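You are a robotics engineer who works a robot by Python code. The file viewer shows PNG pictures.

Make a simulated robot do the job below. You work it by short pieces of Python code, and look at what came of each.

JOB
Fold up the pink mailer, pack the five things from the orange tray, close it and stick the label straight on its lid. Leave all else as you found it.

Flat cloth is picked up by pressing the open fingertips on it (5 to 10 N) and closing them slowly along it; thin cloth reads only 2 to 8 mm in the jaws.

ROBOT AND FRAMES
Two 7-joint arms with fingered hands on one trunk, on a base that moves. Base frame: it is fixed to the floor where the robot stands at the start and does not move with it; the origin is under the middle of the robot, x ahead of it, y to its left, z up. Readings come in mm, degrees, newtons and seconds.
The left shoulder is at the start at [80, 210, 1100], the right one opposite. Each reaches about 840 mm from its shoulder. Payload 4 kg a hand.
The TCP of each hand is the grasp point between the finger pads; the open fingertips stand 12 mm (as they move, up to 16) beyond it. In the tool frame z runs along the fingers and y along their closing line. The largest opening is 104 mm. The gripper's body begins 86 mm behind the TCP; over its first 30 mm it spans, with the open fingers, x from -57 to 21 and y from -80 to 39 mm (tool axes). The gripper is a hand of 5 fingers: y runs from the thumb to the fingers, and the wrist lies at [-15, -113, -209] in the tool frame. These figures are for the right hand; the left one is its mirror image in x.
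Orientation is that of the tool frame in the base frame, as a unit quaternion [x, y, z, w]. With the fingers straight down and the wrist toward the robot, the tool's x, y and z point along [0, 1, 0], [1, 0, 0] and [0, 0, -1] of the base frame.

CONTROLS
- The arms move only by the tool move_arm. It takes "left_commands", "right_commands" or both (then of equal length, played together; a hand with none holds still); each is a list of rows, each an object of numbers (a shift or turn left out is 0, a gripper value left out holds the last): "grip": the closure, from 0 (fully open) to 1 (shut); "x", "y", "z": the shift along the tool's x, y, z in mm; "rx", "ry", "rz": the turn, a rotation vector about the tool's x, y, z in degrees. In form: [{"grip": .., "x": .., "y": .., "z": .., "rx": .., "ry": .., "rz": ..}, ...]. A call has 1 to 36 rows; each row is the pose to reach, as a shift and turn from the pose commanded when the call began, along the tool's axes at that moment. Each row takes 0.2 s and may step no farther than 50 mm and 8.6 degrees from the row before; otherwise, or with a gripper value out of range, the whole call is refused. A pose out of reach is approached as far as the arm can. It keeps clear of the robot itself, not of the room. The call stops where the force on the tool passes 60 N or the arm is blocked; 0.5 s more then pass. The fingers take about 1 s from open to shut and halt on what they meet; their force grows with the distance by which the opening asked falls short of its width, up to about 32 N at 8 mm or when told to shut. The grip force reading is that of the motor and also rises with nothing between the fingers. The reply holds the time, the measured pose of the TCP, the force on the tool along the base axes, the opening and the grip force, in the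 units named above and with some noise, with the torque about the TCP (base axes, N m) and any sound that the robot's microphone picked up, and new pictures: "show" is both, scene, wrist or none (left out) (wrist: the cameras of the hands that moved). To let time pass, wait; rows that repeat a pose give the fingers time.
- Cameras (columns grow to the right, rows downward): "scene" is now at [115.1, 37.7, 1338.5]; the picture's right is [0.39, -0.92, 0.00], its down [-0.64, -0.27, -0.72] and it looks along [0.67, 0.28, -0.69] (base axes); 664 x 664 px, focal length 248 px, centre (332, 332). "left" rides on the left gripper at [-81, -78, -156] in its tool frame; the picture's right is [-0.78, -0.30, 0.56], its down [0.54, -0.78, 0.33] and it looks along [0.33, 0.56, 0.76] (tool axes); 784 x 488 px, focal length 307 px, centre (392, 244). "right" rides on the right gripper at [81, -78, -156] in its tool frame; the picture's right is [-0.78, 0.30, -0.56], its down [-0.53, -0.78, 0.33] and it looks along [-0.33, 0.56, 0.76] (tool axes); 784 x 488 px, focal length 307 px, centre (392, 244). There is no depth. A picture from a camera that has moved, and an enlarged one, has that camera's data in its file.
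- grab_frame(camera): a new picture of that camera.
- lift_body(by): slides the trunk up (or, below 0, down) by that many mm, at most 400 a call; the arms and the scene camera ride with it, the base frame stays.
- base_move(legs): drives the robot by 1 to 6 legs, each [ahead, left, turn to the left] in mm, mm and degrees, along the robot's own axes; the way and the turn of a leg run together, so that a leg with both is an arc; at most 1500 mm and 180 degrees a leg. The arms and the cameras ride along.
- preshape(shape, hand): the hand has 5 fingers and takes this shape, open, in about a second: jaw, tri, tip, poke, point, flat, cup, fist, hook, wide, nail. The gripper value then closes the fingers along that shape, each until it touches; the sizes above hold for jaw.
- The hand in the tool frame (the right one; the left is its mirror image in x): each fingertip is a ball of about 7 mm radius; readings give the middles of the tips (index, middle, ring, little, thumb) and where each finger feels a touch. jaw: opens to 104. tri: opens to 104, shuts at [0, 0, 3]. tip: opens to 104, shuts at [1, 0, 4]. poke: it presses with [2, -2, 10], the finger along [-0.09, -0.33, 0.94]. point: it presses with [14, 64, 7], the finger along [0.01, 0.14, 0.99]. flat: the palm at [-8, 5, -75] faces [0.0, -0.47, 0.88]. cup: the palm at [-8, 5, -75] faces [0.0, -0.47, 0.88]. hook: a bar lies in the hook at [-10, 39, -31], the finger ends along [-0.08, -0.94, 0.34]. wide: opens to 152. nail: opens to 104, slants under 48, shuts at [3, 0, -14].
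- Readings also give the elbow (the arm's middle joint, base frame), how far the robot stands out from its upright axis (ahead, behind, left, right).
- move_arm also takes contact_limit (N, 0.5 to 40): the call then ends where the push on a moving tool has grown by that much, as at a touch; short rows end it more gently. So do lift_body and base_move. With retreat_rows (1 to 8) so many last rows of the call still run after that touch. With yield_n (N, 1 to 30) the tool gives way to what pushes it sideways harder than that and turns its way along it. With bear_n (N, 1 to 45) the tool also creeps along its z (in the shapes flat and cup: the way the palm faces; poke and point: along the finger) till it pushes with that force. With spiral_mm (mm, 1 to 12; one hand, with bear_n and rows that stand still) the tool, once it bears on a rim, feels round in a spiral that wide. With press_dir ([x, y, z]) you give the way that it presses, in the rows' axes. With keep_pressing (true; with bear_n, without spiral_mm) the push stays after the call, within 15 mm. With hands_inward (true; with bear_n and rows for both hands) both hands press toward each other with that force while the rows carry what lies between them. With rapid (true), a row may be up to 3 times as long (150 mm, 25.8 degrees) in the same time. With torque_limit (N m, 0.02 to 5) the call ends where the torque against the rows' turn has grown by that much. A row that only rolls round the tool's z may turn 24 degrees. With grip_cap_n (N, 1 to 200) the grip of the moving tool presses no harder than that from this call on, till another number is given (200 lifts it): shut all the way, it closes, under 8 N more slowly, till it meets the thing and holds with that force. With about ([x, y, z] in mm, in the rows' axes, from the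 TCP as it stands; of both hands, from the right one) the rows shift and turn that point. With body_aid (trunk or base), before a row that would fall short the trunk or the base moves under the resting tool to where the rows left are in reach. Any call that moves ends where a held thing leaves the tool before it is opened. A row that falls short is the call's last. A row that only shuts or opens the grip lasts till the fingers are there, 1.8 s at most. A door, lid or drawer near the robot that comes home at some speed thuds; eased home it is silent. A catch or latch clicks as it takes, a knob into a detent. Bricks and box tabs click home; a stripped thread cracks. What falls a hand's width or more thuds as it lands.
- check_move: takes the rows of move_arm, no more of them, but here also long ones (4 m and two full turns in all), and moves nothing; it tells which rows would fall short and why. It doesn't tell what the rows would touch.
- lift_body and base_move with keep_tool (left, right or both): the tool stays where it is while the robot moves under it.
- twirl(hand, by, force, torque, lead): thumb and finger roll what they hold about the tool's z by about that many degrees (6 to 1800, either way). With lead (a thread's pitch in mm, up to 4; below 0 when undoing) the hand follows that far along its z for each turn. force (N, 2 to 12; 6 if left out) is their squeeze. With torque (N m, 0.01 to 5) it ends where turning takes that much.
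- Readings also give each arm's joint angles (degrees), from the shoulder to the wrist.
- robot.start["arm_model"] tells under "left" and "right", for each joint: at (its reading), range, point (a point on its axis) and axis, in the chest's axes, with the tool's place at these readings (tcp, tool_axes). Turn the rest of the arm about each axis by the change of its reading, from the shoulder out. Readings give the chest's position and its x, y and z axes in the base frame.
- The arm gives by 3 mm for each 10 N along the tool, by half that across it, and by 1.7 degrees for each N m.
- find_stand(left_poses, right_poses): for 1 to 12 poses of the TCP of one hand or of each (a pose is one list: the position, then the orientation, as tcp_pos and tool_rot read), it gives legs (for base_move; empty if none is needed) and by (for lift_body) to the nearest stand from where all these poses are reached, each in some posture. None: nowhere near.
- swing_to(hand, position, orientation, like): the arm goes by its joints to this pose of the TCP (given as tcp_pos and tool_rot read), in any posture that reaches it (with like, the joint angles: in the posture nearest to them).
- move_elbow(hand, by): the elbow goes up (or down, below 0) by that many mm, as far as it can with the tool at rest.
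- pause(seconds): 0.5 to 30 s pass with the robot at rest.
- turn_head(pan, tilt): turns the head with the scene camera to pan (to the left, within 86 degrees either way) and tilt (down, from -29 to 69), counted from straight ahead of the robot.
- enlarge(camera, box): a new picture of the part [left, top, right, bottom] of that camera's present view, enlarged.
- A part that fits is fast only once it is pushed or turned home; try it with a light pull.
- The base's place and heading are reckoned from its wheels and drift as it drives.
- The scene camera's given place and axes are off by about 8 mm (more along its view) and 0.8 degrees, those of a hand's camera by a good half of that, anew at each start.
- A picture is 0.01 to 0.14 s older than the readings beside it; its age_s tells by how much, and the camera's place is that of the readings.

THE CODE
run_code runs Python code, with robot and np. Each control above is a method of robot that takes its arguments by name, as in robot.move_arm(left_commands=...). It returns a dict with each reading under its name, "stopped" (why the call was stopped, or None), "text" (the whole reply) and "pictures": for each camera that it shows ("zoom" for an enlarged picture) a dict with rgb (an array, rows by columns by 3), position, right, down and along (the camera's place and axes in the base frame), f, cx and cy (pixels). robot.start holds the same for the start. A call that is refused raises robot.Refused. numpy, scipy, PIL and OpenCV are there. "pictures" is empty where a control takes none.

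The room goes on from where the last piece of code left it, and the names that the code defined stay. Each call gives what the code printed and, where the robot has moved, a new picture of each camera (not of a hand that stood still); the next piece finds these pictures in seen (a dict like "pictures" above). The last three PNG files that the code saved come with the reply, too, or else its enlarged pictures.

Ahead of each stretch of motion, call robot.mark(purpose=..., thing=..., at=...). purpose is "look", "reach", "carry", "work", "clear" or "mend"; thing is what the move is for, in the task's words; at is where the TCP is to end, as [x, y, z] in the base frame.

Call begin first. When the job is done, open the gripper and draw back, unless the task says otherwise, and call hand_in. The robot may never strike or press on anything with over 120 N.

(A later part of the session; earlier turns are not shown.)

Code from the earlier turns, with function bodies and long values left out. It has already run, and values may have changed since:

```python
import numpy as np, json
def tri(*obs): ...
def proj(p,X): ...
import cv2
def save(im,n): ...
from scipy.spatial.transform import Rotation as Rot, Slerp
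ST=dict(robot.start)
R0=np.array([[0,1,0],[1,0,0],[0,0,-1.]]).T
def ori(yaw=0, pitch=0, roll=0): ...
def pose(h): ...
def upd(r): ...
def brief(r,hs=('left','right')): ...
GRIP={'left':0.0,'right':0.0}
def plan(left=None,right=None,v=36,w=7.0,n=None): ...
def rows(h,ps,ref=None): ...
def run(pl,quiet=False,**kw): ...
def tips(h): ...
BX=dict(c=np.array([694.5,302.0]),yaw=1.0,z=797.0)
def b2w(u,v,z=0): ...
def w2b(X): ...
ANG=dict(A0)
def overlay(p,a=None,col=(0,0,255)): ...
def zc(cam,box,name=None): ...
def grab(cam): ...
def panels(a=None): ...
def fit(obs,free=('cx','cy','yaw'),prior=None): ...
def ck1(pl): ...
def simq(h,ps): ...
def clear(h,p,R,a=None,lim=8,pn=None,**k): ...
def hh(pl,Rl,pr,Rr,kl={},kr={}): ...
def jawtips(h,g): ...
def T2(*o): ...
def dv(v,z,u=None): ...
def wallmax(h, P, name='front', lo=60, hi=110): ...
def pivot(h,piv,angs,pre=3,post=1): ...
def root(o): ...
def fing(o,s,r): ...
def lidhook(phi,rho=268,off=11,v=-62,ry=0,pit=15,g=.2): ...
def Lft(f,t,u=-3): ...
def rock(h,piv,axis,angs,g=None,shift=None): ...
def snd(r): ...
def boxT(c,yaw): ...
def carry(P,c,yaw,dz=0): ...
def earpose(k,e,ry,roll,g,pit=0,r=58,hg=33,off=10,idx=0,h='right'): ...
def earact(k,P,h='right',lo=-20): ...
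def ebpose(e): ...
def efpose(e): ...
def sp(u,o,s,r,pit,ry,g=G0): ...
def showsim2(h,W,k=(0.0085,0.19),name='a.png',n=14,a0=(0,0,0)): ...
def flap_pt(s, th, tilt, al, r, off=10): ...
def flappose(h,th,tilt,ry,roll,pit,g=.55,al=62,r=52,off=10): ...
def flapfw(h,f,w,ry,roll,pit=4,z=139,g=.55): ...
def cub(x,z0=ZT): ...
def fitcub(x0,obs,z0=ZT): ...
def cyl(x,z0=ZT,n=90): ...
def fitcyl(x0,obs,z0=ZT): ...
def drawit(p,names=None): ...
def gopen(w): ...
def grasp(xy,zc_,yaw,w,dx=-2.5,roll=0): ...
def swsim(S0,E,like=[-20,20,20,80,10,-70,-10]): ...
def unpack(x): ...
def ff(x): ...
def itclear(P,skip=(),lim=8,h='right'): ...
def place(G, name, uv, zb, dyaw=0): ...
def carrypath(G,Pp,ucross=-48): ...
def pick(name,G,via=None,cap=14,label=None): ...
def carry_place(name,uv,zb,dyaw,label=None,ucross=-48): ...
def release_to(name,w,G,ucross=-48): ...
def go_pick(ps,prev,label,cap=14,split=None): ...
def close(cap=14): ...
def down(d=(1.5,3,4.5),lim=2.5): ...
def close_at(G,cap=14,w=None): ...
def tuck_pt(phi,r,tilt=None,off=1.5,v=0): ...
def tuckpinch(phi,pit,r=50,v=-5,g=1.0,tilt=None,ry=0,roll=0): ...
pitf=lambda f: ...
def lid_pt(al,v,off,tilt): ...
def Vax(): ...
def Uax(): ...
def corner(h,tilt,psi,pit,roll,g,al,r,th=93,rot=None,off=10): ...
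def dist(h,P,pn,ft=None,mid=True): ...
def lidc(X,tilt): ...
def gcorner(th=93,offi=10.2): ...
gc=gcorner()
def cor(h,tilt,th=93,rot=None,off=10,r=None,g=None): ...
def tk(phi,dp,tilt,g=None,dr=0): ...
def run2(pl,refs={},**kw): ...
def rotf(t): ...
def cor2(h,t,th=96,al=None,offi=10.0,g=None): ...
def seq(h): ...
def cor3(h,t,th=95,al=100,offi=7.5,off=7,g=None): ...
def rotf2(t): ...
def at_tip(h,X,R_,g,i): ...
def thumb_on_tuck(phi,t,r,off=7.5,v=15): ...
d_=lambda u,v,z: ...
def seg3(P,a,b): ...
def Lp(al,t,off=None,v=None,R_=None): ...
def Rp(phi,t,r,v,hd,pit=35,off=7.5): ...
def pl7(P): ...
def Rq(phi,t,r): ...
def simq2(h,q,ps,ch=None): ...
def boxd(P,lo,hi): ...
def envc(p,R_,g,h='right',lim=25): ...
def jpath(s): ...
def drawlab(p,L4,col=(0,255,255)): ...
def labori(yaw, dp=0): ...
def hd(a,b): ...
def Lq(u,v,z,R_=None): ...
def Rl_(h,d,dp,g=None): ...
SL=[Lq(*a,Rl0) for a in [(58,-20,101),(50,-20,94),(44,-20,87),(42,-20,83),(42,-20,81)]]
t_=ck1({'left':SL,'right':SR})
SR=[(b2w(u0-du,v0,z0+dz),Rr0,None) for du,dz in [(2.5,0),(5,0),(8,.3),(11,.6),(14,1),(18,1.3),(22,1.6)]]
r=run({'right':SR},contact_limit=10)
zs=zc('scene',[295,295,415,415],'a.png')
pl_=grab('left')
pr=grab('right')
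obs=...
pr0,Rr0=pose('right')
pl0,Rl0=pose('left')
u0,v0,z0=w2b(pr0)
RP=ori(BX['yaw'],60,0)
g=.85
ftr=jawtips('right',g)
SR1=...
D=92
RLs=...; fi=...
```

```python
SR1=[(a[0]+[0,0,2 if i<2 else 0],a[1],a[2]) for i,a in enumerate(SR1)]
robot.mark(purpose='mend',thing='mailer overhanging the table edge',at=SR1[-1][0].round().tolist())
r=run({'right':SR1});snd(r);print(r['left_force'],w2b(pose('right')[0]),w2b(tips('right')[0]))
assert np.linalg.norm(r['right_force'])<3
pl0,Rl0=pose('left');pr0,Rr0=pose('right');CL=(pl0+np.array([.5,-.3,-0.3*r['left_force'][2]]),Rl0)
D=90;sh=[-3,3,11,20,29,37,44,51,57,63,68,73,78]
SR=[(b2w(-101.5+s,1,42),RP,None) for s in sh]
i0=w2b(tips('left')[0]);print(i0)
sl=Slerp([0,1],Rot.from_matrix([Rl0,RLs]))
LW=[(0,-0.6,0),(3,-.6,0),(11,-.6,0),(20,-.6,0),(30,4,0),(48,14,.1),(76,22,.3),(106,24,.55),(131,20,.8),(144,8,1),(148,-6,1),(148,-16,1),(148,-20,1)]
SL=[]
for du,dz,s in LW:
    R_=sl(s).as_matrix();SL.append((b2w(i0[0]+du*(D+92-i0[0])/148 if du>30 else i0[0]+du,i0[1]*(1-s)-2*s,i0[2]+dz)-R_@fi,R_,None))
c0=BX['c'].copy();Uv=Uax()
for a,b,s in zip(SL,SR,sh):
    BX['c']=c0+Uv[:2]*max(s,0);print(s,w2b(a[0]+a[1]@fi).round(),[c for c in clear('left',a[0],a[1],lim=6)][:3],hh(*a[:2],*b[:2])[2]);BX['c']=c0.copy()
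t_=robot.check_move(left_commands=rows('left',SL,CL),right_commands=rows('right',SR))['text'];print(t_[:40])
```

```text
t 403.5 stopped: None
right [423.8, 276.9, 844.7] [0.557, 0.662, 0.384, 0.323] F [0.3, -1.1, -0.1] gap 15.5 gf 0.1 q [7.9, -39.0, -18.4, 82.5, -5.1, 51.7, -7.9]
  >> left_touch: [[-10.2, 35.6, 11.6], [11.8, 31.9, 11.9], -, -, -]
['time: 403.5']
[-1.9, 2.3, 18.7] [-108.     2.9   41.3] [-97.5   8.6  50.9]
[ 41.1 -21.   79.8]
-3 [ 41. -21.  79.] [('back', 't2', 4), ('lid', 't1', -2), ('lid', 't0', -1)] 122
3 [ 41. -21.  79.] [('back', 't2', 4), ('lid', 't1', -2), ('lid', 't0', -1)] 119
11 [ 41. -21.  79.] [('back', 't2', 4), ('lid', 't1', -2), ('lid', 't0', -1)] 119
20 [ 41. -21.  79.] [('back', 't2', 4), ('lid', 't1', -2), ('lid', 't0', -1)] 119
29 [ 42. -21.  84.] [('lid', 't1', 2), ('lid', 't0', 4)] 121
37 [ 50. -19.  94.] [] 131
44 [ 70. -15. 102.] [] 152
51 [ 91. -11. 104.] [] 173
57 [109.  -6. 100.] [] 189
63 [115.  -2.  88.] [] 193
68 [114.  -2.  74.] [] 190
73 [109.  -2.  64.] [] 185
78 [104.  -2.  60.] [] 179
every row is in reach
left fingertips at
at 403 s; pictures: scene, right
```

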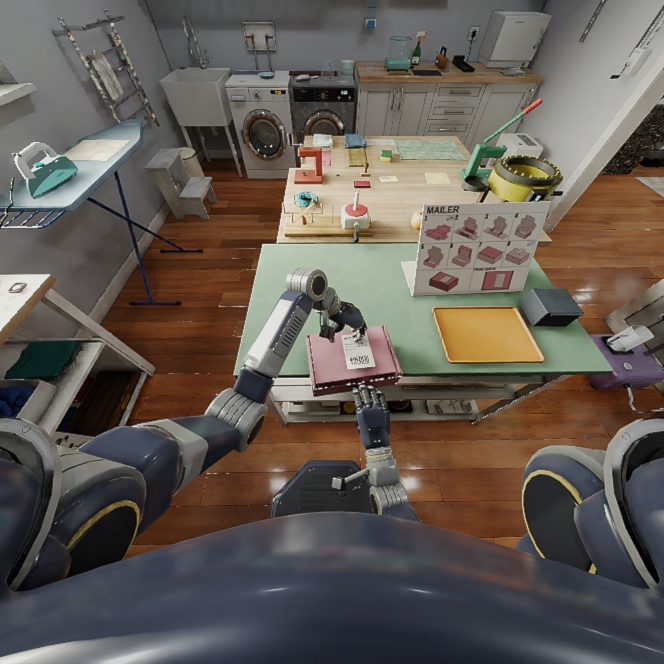

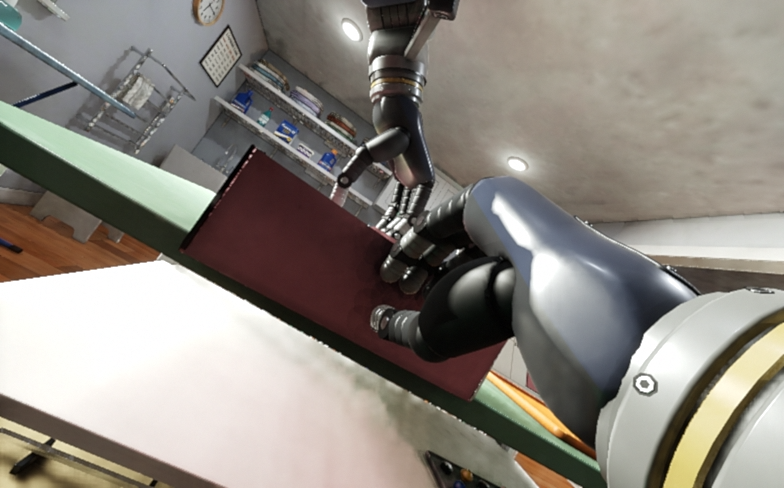

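```python
robot.mark(purpose='mend',thing='mailer overhanging the table edge',at=SR[-1][0].round().tolist())
r=run2({'left':SL,'right':SR},{'left':CL});snd(r)
BX['c']=c0+Uv[:2]*78
print(w2b(tips('left')[0]),w2b(tips('right')[0]))
zs=zc('scene',[295,285,405,395],None);pl_=grab('left');pr=grab('right');save(overlay(zs,col=(0,255,255)),'a.png');save(zs['rgb'],'b.png')
```

```text
t 407.3 stopped: None
left [709.2, 356.2, 865.9] [0.995, 0.08, -0.009, -0.066] F [-0.6, 0.1, 0.3] gap 52.4 gf 0.0 q [-10.2, 60.1, -10.0, 24.5, 36.7, -74.1, -72.3]
right [506.9, 289.2, 844.2] [0.562, 0.661, 0.379, 0.322] F [-0.3, 0.0, 0.0] gap 15.2 gf 0.1 q [14.5, -27.2, -25.8, 79.4, -1.9, 42.0, -10.0]
['time: 407.3']
[102.3   1.1  54.5] [-91.3   6.8  50.3]
at 407 s; pictures: scene, right, left, a.png, b.png
```

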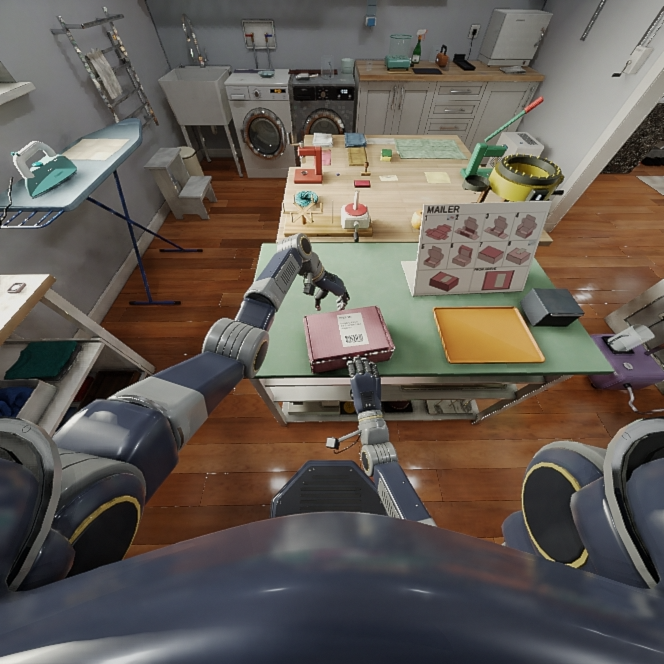

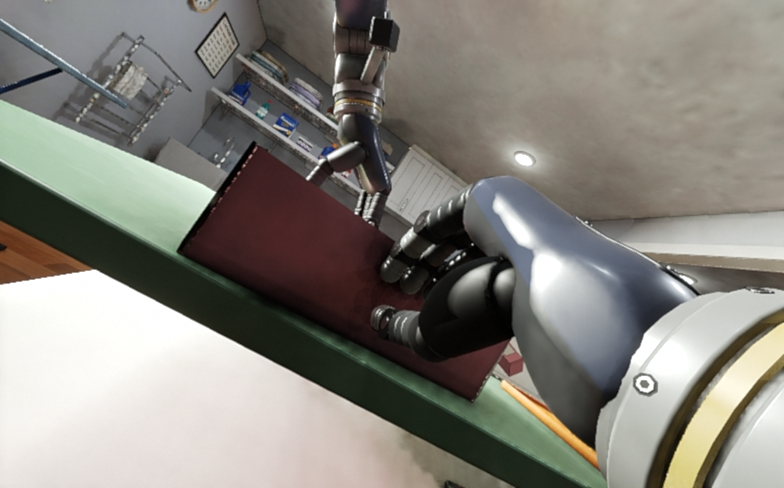

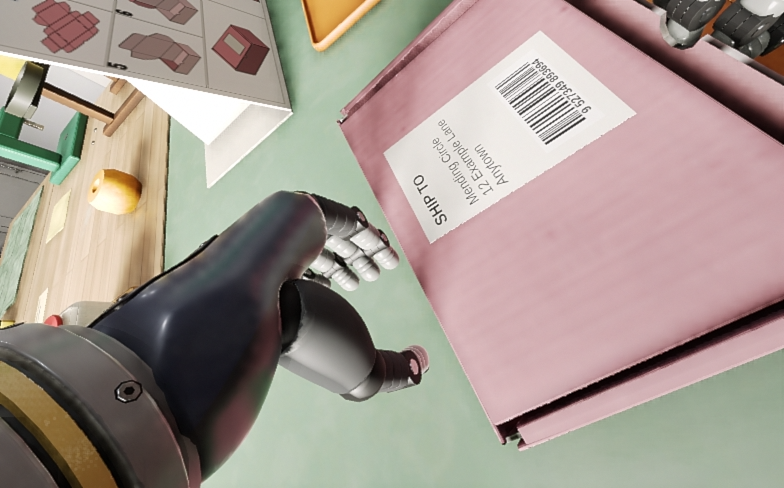

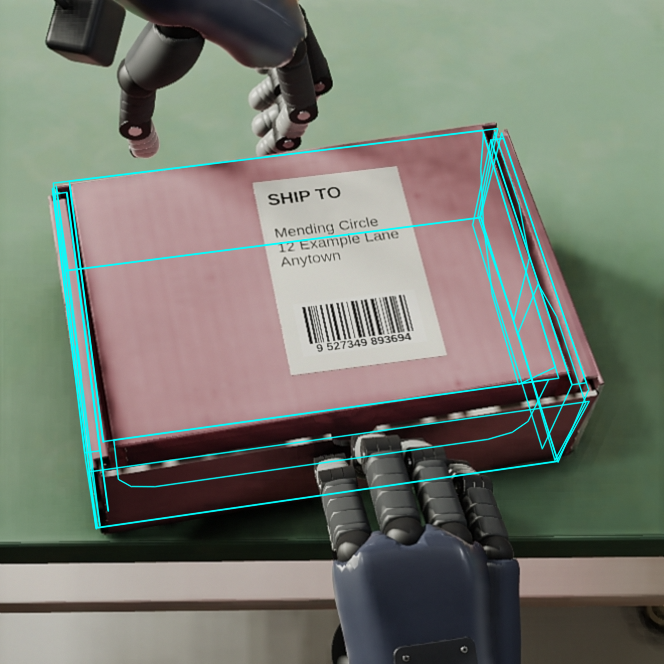

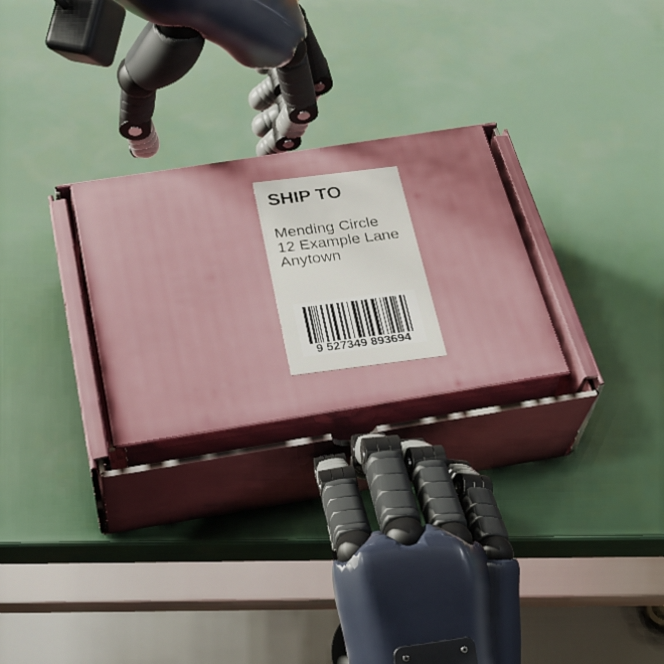

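```python
pr0,Rr0=pose('right')
SR=[(pr0+Uv*s+[0,0,min(s,4)*.5],Rr0,None) for s in (4,8,12,15,18,21,24)]
robot.mark(purpose='mend',thing='front and back wall of the mailer',at=SR[-1][0].round().tolist())
r=run({'right':SR},contact_limit=8);snd(r);print(r['left_force'],r.get('left_touch'),(pose('right')[0]-pr0)@Uv)
print(w2b(tips('left')[0]),w2b(tips('right')[0]))
zs=zc('scene',[295,285,405,395],'a.png');pl_=grab('left');pr=grab('right');save(pl_['rgb'],'b.png')
```

```text
t 409.2 stopped: None
right [529.1, 292.8, 846.9] [0.562, 0.662, 0.379, 0.321] F [-4.9, -0.3, 0.6] gap 15.2 gf 0.0 q [16.8, -23.6, -28.8, 78.1, -0.3, 39.7, -10.9]
  >> left_touch: [[-12.5, 40.1, -12.4], -, -, -, -]
  >> right_touch: [[9.6, 14.4, 13.1], [-6.9, 21.8, 8.5], -, -, -]
['time: 409.2']
[3.9, 1.3, -0.4] [[-12.5, 40.1, -12.4], None, None, None, None] 22.48964377420553
[104.9   1.6  54.2] [-68.8   6.8  53. ]
at 409 s; pictures: scene, right, a.png, b.png
```

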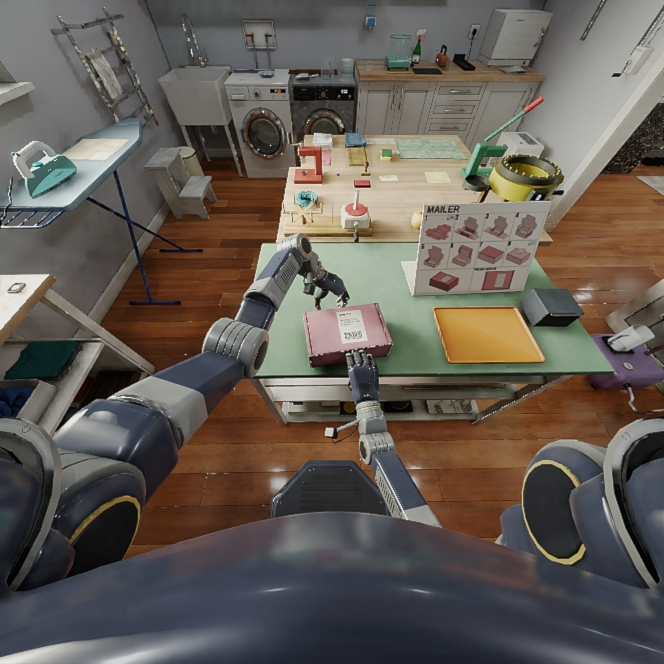

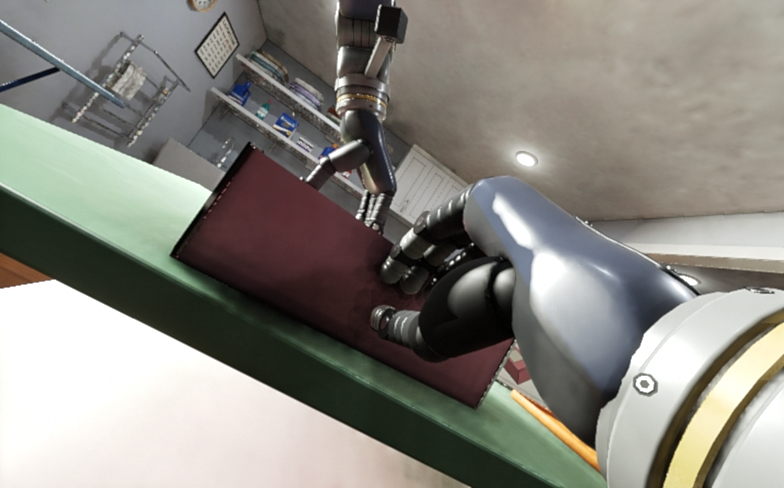

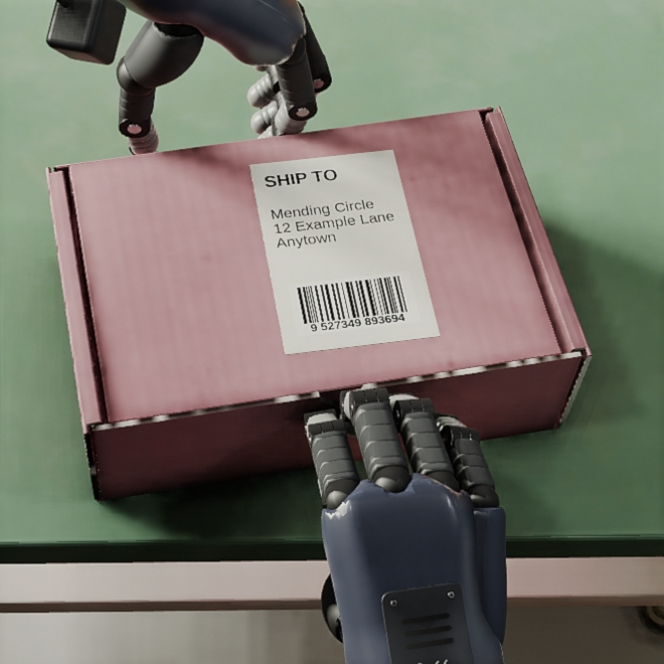

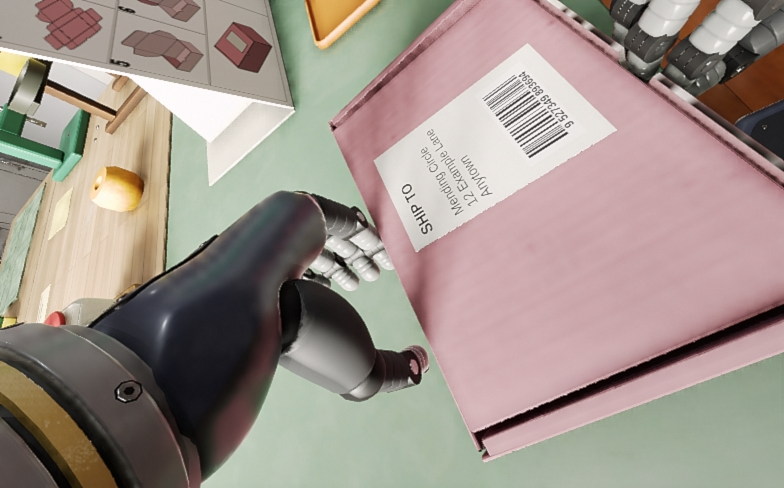

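```python
ANG.update(back=90,front=90,lid=93);BX['c']=BX['c']+Uv[:2]*17
obs=[(zs,'lid',1,69,167),(zs,'lid',0,479,111),(zs,'lid',2,107,421),(zs,'front',2,91,429),(zs,'front',3,584,353),(zs,'front',1,99,498),(zs,'front',0,557,428),(zs,'back',2,48,168),(zs,'back',3,499,108),(pl_,'lid',1,472,433),(pl_,'back',2,484,456),(pl_,'back',3,330,126),(pr,'front',2,249,146),(pr,'front',1,175,257),(pr,'front',0,477,406)]
fit(obs,free=('cx','cy','yaw','lid','back','front'))
A=[(250.5,165),(393,149.5),(441,336),(285,354)];B=[(417,253),(374,160),(528,43),(617,129)]
LC=[tri((zs,*a),(pl_,*b)) for a,b in zip(A,B)]
for x,e_ in LC: print(w2b(x),e_)
LC=np.array([w2b(x) for x,_ in LC]);uf,un,vc=LC[:2,0].mean(),LC[2:,0].mean(),LC[:,1].mean();print(uf,un,vc)
pl0,Rl0=pose('left');fL=np.array(ST['left_fingertips']);fm=(fL[0]+fL[1])/2;print(w2b(pl0+Rl0@fm))
RW=Rot.from_rotvec(Vax()*np.radians(-2.5)).as_matrix()@ori(BX['yaw']-90,-8,0);print([(RW@f).round(1) for f in fL])
u_,v_,z_=w2b(pl0+Rl0@fm);GRIP['left']=gc
ps=plan(left=[Lq(u_+5,v_-1,z_+16,Rl0),Lq(u_+3,v_-4,92,Slerp([0,1],Rot.from_matrix([Rl0,RW]))(.5).as_matrix()),Lq(uf+2,vc+4,97,RW),Lq(uf-13,vc,90,RW),Lq(uf-14,vc,83,RW)],v=20)['left'];ps=[(a[0],a[1],None) for a in ps]
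for a in ps: print(w2b(a[0]+a[1]@fm).round(),clear('left',a[0],a[1],lim=5))
print(ck1({'left':ps}),hh(*Lq(un+12,vc,74,RW)[:2],*pose('right')))
```

```text
{'cx': 624.6, 'cy': 305.9, 'yaw': 10.6, 'lid': 93.4, 'back': 89.5, 'front': 91.1} res [1.1 1.5 0.1 0.4 1.9 1.5 2.4 2.2 4.  1.2 2.3 2.7 2.5 0.7 3.9]
[66.1 16.1 68.4] [0.6, 0.6]
[ 61.9 -60.   71.1] [0.0, 0.0]
[-53.  -56.   67.8] [0.4, 0.4]
[-50.1  21.   68.6] [0.3, 0.3]
64.0 -51.55 -19.725
[96.8  1.7 54. ]
[array([  0.4, -33.2,  -8.5]), array([ 17.2, -30. ,  -7.9]), array([ 33.8, -28. ,  -3. ]), array([ 47.9, -28.7,   8.7]), array([-6.6, 33.4,  1.5])]
[100.   1.  62.] [('back', 'f0', 3), ('back', 't0', 4), ('lid', 'f0', 3), ('lid', 't0', 4)]
[102.   0.  80.] []
[99. -3. 93.] []
[85. -9. 96.] []
[ 67. -15.  97.] []
[ 51. -20.  91.] []
[ 50. -20.  83.] [('lid', 't1', 2), ('lid', 't0', 2)]
every row is in reach ('t0', 'f2', 27)
at 409 s; pictures: scene
```

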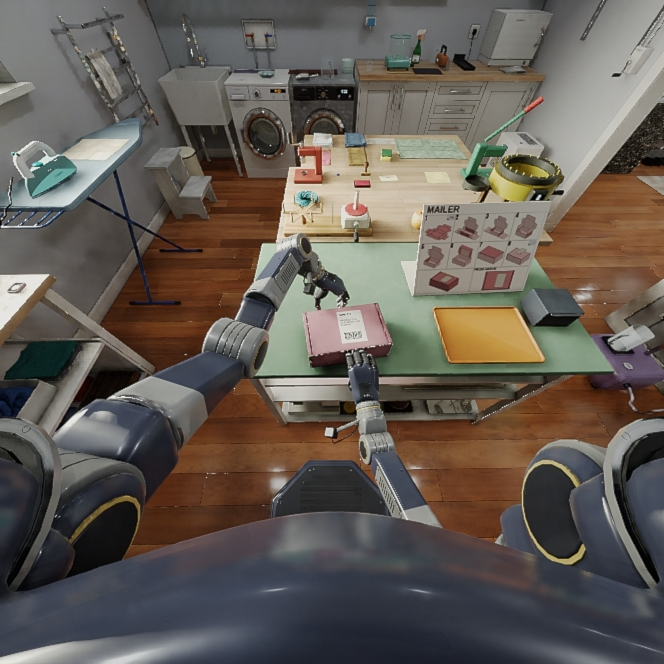

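```python
robot.mark(purpose='reach',thing='label',at=ps[-1][0].round().tolist())
r=run({'left':ps});snd(r);print(r['right_force'],w2b(tips('left')[0]),w2b(tips('left')[1]))
pl0,Rl0=pose('left');u_,v_,z_=w2b(pl0+Rl0@fm)
us=[uf-13]*4+list(np.linspace(uf-13,un+14,12)[1:])+[un+14]
WP=[Lq(u,vc-(u-(uf+un)/2)*0.04,z_-(uf-13-u)*.05,Rl0) for u in us]
t_=ck1({'left':WP});assert 'every row' in t_
robot.mark(purpose='work',thing='label',at=(WP[-1][0]-[0,0,3]).round().tolist())
r=run({'left':WP},bear_n=8,press_dir=[float(x) for x in np.array([0,0,-1.])@Rl0]);snd(r);print(r['right_force'],w2b(tips('left')[0]),w2b(tips('left')[1]))
zs=zc('scene',[295,285,405,395],'a.png')
```

```text
t 411.4 stopped: None
left [666.2, 325.4, 893.3] [0.993, 0.089, 0.012, -0.071] F [-0.5, 0.0, 0.3] gap 52.3 gf 0.1 q [-12.0, 49.1, -12.1, 50.0, 33.1, -81.5, -59.8]
['time: 411.4']
[0.5, -0.2, 0.1] [ 38.4 -21.1  81.5] [ 55.5 -21.2  81.9]
t 414.9 stopped: None
left [585.9, 311.9, 887.8] [0.994, 0.092, 0.015, -0.063] F [1.6, 0.6, 8.8] gap 51.7 gf 0.1 q [-13.1, 34.3, -13.8, 73.1, 30.3, -86.1, -51.5]
  >> left_touch: [[-9.2, 34.0, 11.5], [6.2, 31.4, 12.5], -, -, -]
['time: 414.9']
[0.2, 0.1, 0.0] [-42.8 -18.2  75.8] [-25.8 -19.   76.2]
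at 415 s; pictures: scene, left, a.png
```

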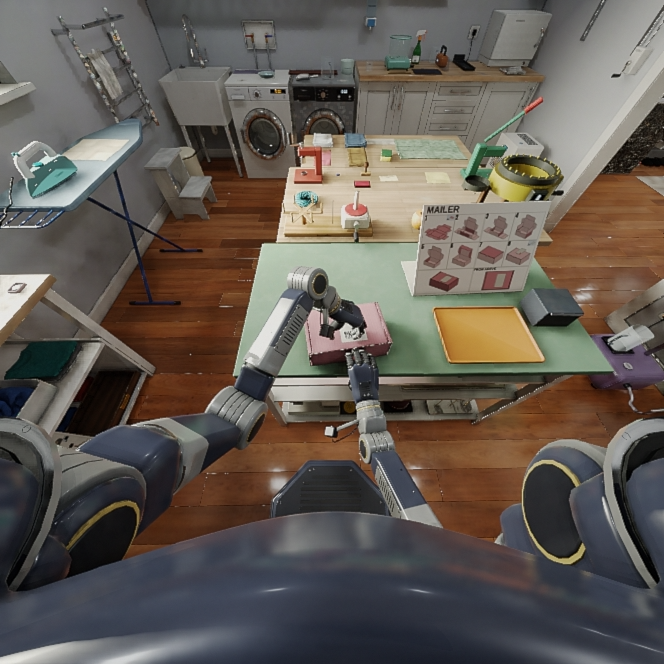

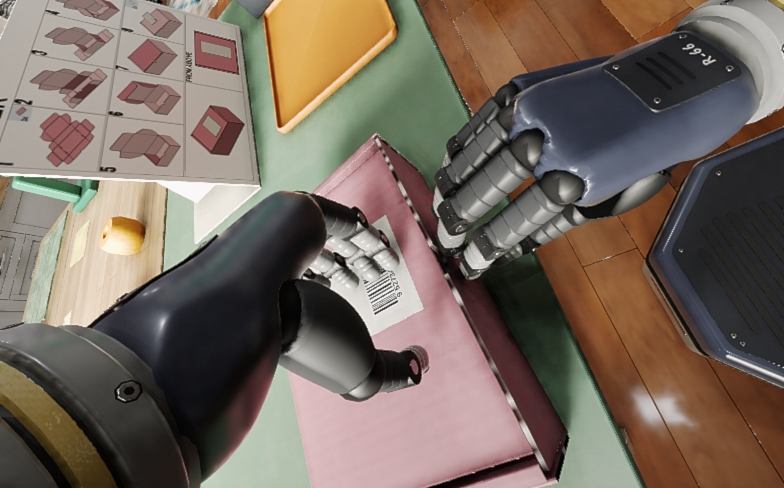

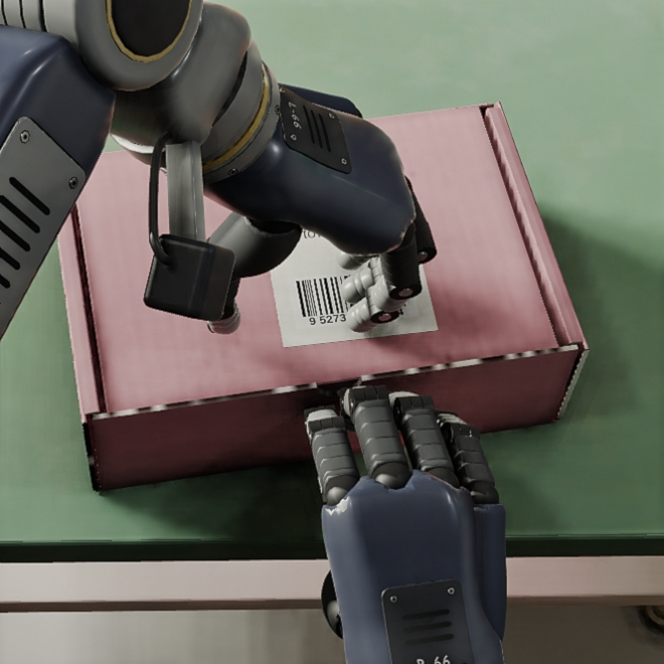

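```python
pl0,Rl0=pose('left');pr0,Rr0=pose('right');CL=(pl0+np.array([0,0,-2.7]),Rl0)
GRIP['left']=gc;GRIP['right']=.85
Lw=(np.array([625,480,985.]),ori(-80,-6,0),.3);Rw=(np.array([478,205,905.]),ori(16,58,0),.3)
pl=plan(left=[(pl0+[0,0,22],Rl0,gc),(pl0+[10,50,70],Slerp([0,1],Rot.from_matrix([Rl0,Lw[1]]))(.4).as_matrix(),.42),Lw],right=[(pr0-Uv*18+[0,0,4],Rr0,.85),(pr0-Uv*42+[0,-30,32],Slerp([0,1],Rot.from_matrix([Rr0,Rw[1]]))(.5).as_matrix(),.6),Rw],v=32)
t_=robot.check_move(left_commands=rows('left',pl['left'],CL),right_commands=rows('right',pl['right']))['text'];print(t_[:30],simq('right',pl['right'])[-1],simq('left',pl['left'])[-1])
bad=[c for a in pl['right'][1:] for c in clear('right',a[0],a[1],lim=4,ft=jawtips('right',a[2]))];print(bad);assert 'every row' in t_ and not bad
robot.mark(purpose='clear',thing='mailer',at=Lw[0].round().tolist())
r=run2(pl,{'left':CL});snd(r)
zs=zc('scene',[295,285,405,395],'a.png');pl_=grab('left');pr=grab('right')
zl=zc('left',[320,40,570,300],'b.png')
```

```text
every row is in reach
left fin [-13. -37.   5. 100. -13.  33.  14.] [   7.   45.   -6.   74.   38. -109.  -66.]
[]
t 417.2 stopped: None
left [623.7, 479.4, 985.0] [0.994, 0.085, -0.004, -0.061] F [-0.7, 0.5, 0.0] gap 72.6 gf 0.0 q [5.6, 45.5, -7.4, 74.6, 37.4, -109.8, -64.8]
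right [478.4, 205.4, 906.2] [0.528, 0.699, 0.385, 0.292] F [0.5, 0.3, -0.8] gap 76.3 gf 0.0 q [-12.1, -38.4, 5.4, 100.7, -12.9, 33.7, 14.7]
['time: 417.2']
at 417 s; pictures: scene, right, left, a.png, b.png
```

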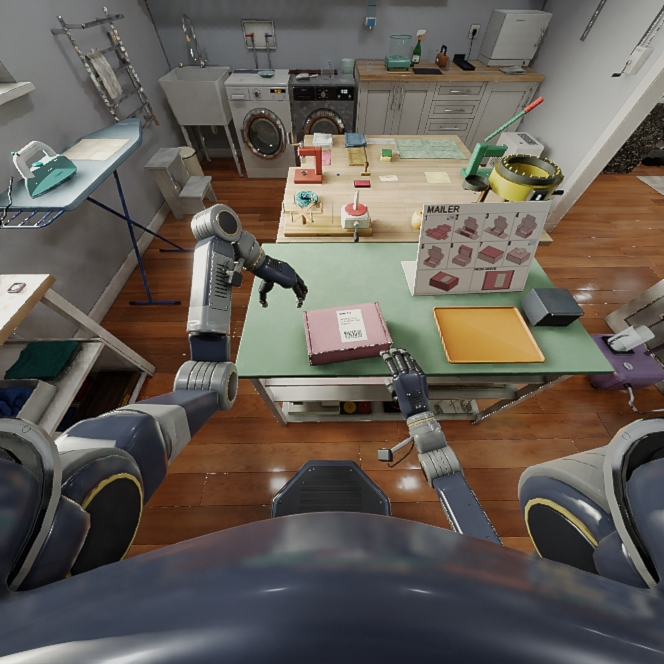

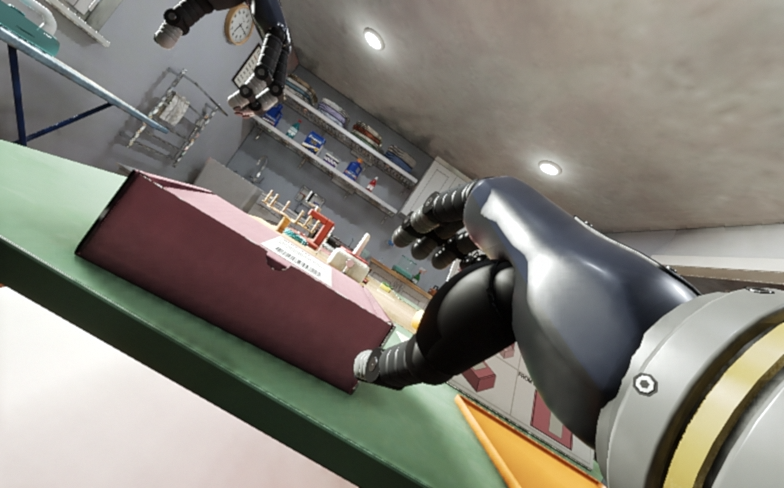

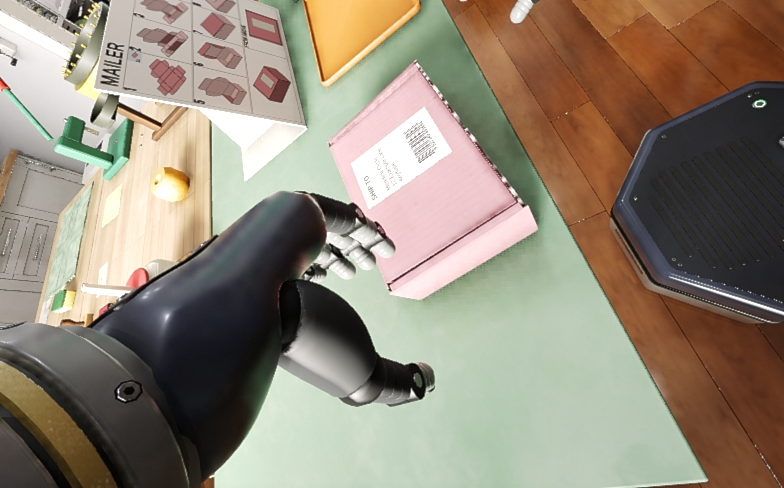

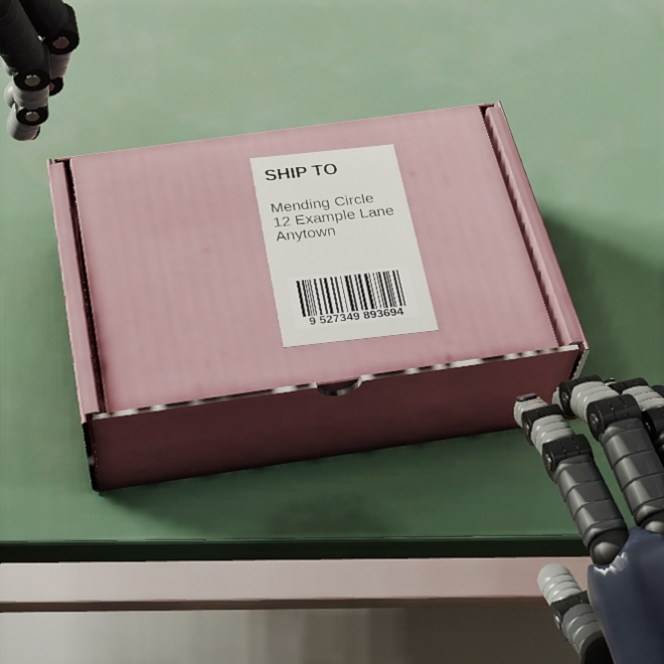

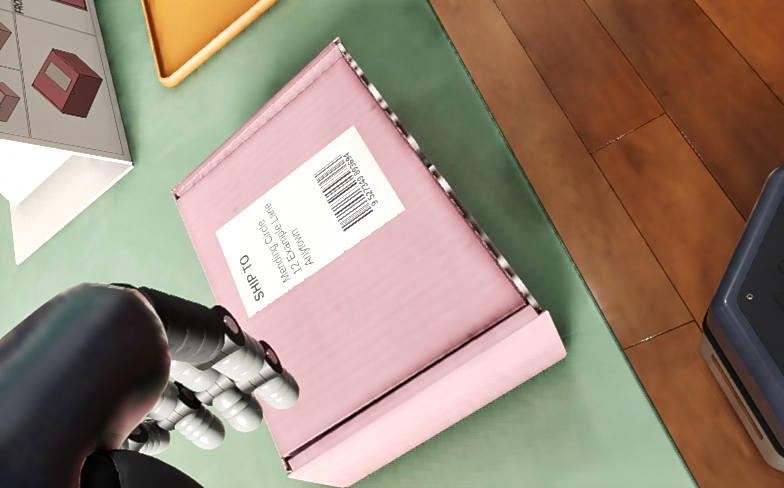

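```python
zr=zc('right',[240,220,360,300],'a.png')
# rectify the lid from the head picture
Zl=874.0
c=np.array(b2w(0,0,0));S_=3.0
uu,vv=np.meshgrid(np.linspace(100,-100,600),np.linspace(140,-140,840),indexing='ij')
X=c[None,None]+uu[...,None]*Uax()+vv[...,None]*Vax();X[...,2]=876.5+(uu-82)*0.045
q=X-zs['position'];zz=q@zs['along'];mx=(zs['cx']+zs['f']*(q@zs['right'])/zz-.5).astype(np.float32);my=(zs['cy']+zs['f']*(q@zs['down'])/zz-.5).astype(np.float32)
im=cv2.remap(zs['rgb'],mx,my,cv2.INTER_CUBIC);save(im,'b.png')
f=im.astype(float);white=((f[...,1]/(f[...,0]+1))>.93)&((f[...,1]/(f[...,0]+1))<1.08)&(f.sum(2)>420)
n,lab,st,_=cv2.connectedComponentsWithStats(white.astype(np.uint8));k=1+st[1:,4].argmax();rc=cv2.minAreaRect(np.argwhere(lab==k)[:,::-1].astype(np.float32));print('label',rc)
pink=(f[...,0]-f[...,1]>25)&(f[...,0]>120)
cols=np.arange(120,720,10);top=[np.argmax(pink[:,x]) for x in cols];print('lid back edge deg',np.degrees(np.arctan(np.polyfit(cols,top,1)[0])),np.mean(top))
rws=np.arange(100,480,10);le=[40+np.argmin(f[y,40:140].sum(1)) for y in rws];print('left gap deg',np.degrees(np.arctan(np.polyfit(rws,le,1)[0])))
obs=[(zs,'lid',1,70,159),(zs,'lid',0,479,105),(zs,'front',2,90,419),(zs,'front',3,580,347),(zs,'front',1,98,490),(zs,'back',2,49,160),(zs,'back',3,499,102),(zl,'lid',1,283,459),(zl,'back',3,172,192),(zl,'front',3,338,41),(pr,'front',2,137,172),(pr,'front',1,78,254),(pr,'front',0,351,392),(pr,'front',3,392,324)]
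fit(obs,free=('cx','cy','yaw','back','front'))
zs2=zc('scene',[300,305,400,375],'c.png')
```

```text
label ((479.8003845214844, 272.6512756347656), (229.58734130859375, 339.9773254394531), 2.405970573425293)
lid back edge deg 0.5982487204658037 54.03333333333333
left gap deg -0.0006269370774755895
{'cx': 627.4, 'cy': 305.4, 'yaw': 10.2, 'back': 88.5, 'front': 92.2} res [1.1 1.  0.2 0.5 2.  2.6 3.5 2.3 2.5 2.6 3.2 1.4 1.8 1. ]
at 417 s; pictures: a.png, b.png, c.png
```

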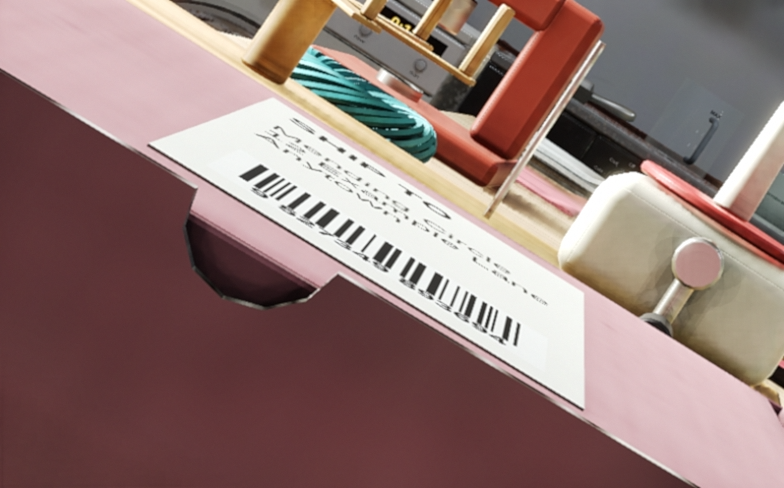

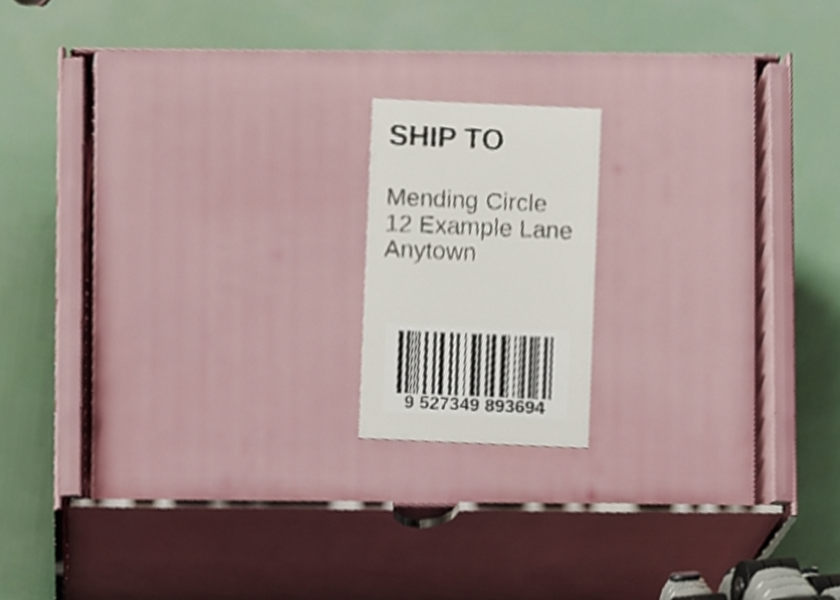

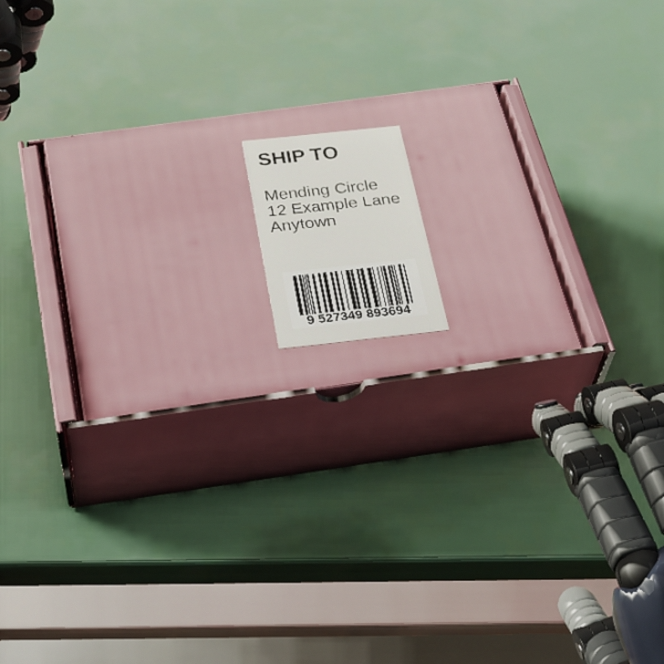

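```python
before=zc('scene',[300,295,400,375],None)['rgb'].astype(float)
r=upd(robot.pause(seconds=3));snd(r);print(r['left_force'],r['right_force'])
after=zc('scene',[300,295,400,375],'a.png')['rgb'].astype(float);print(np.abs(cv2.GaussianBlur(after-before,(9,9),0)).max())
z=zc('scene',[400,195,600,395],None);im=np.ascontiguousarray(z['rgb']).copy()
for Lq_ in ([[753,-11,817],[759,-305,817],[550,-308,817],[544,-12,817]],[[790,-338,800.4],[687,-339,800.4],[687,-339,875],[687,-452,875]],[[822,52,800],[845,-330,800]]):
    uv=np.array([proj(z,x) for x in Lq_]);cv2.polylines(im,[uv.astype(np.int32)],False,(0,255,255),1,cv2.LINE_AA)
save(im,'b.png')
```

```text
['time: 420.2']
[-0.7, -1.2, 0.4] [0.4, 0.4, -0.1]
29.01751708984375
at 420 s; pictures: scene, a.png, b.png
```

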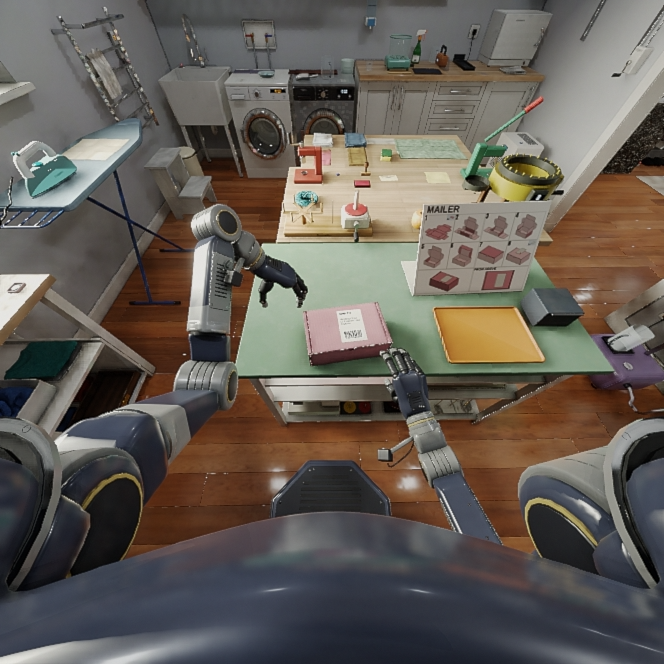

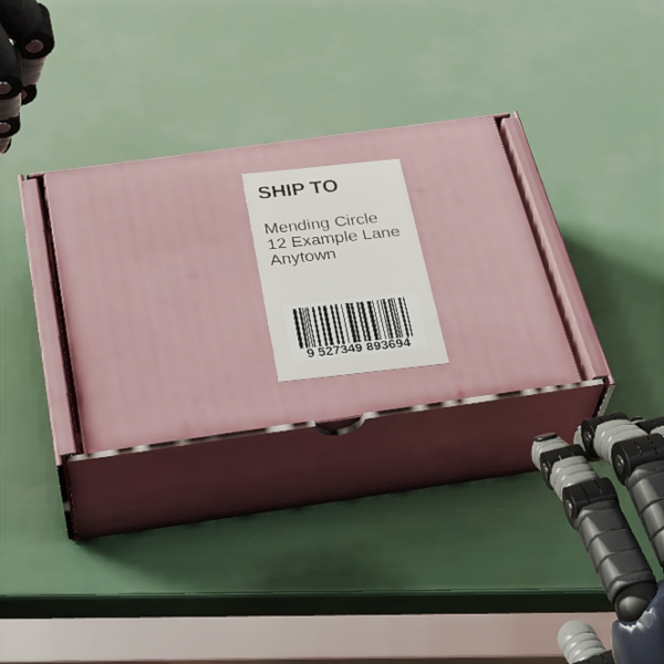

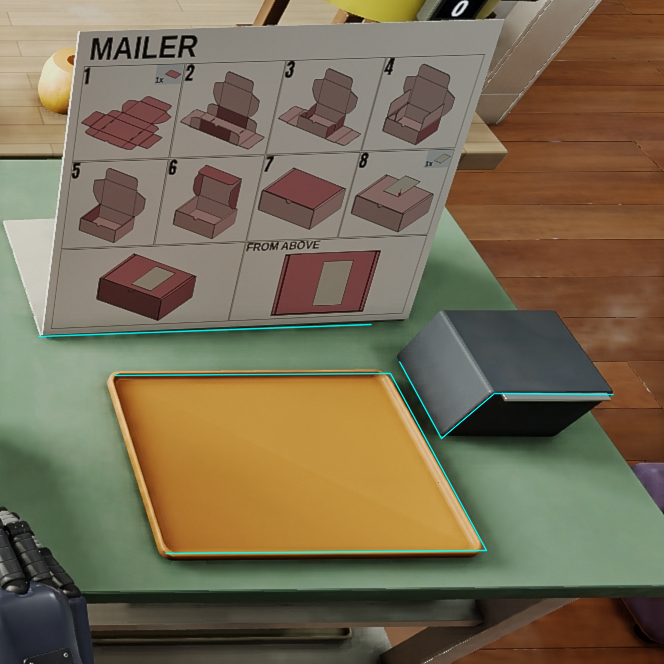

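Request:
hand_in()

```text
Handed in.
```

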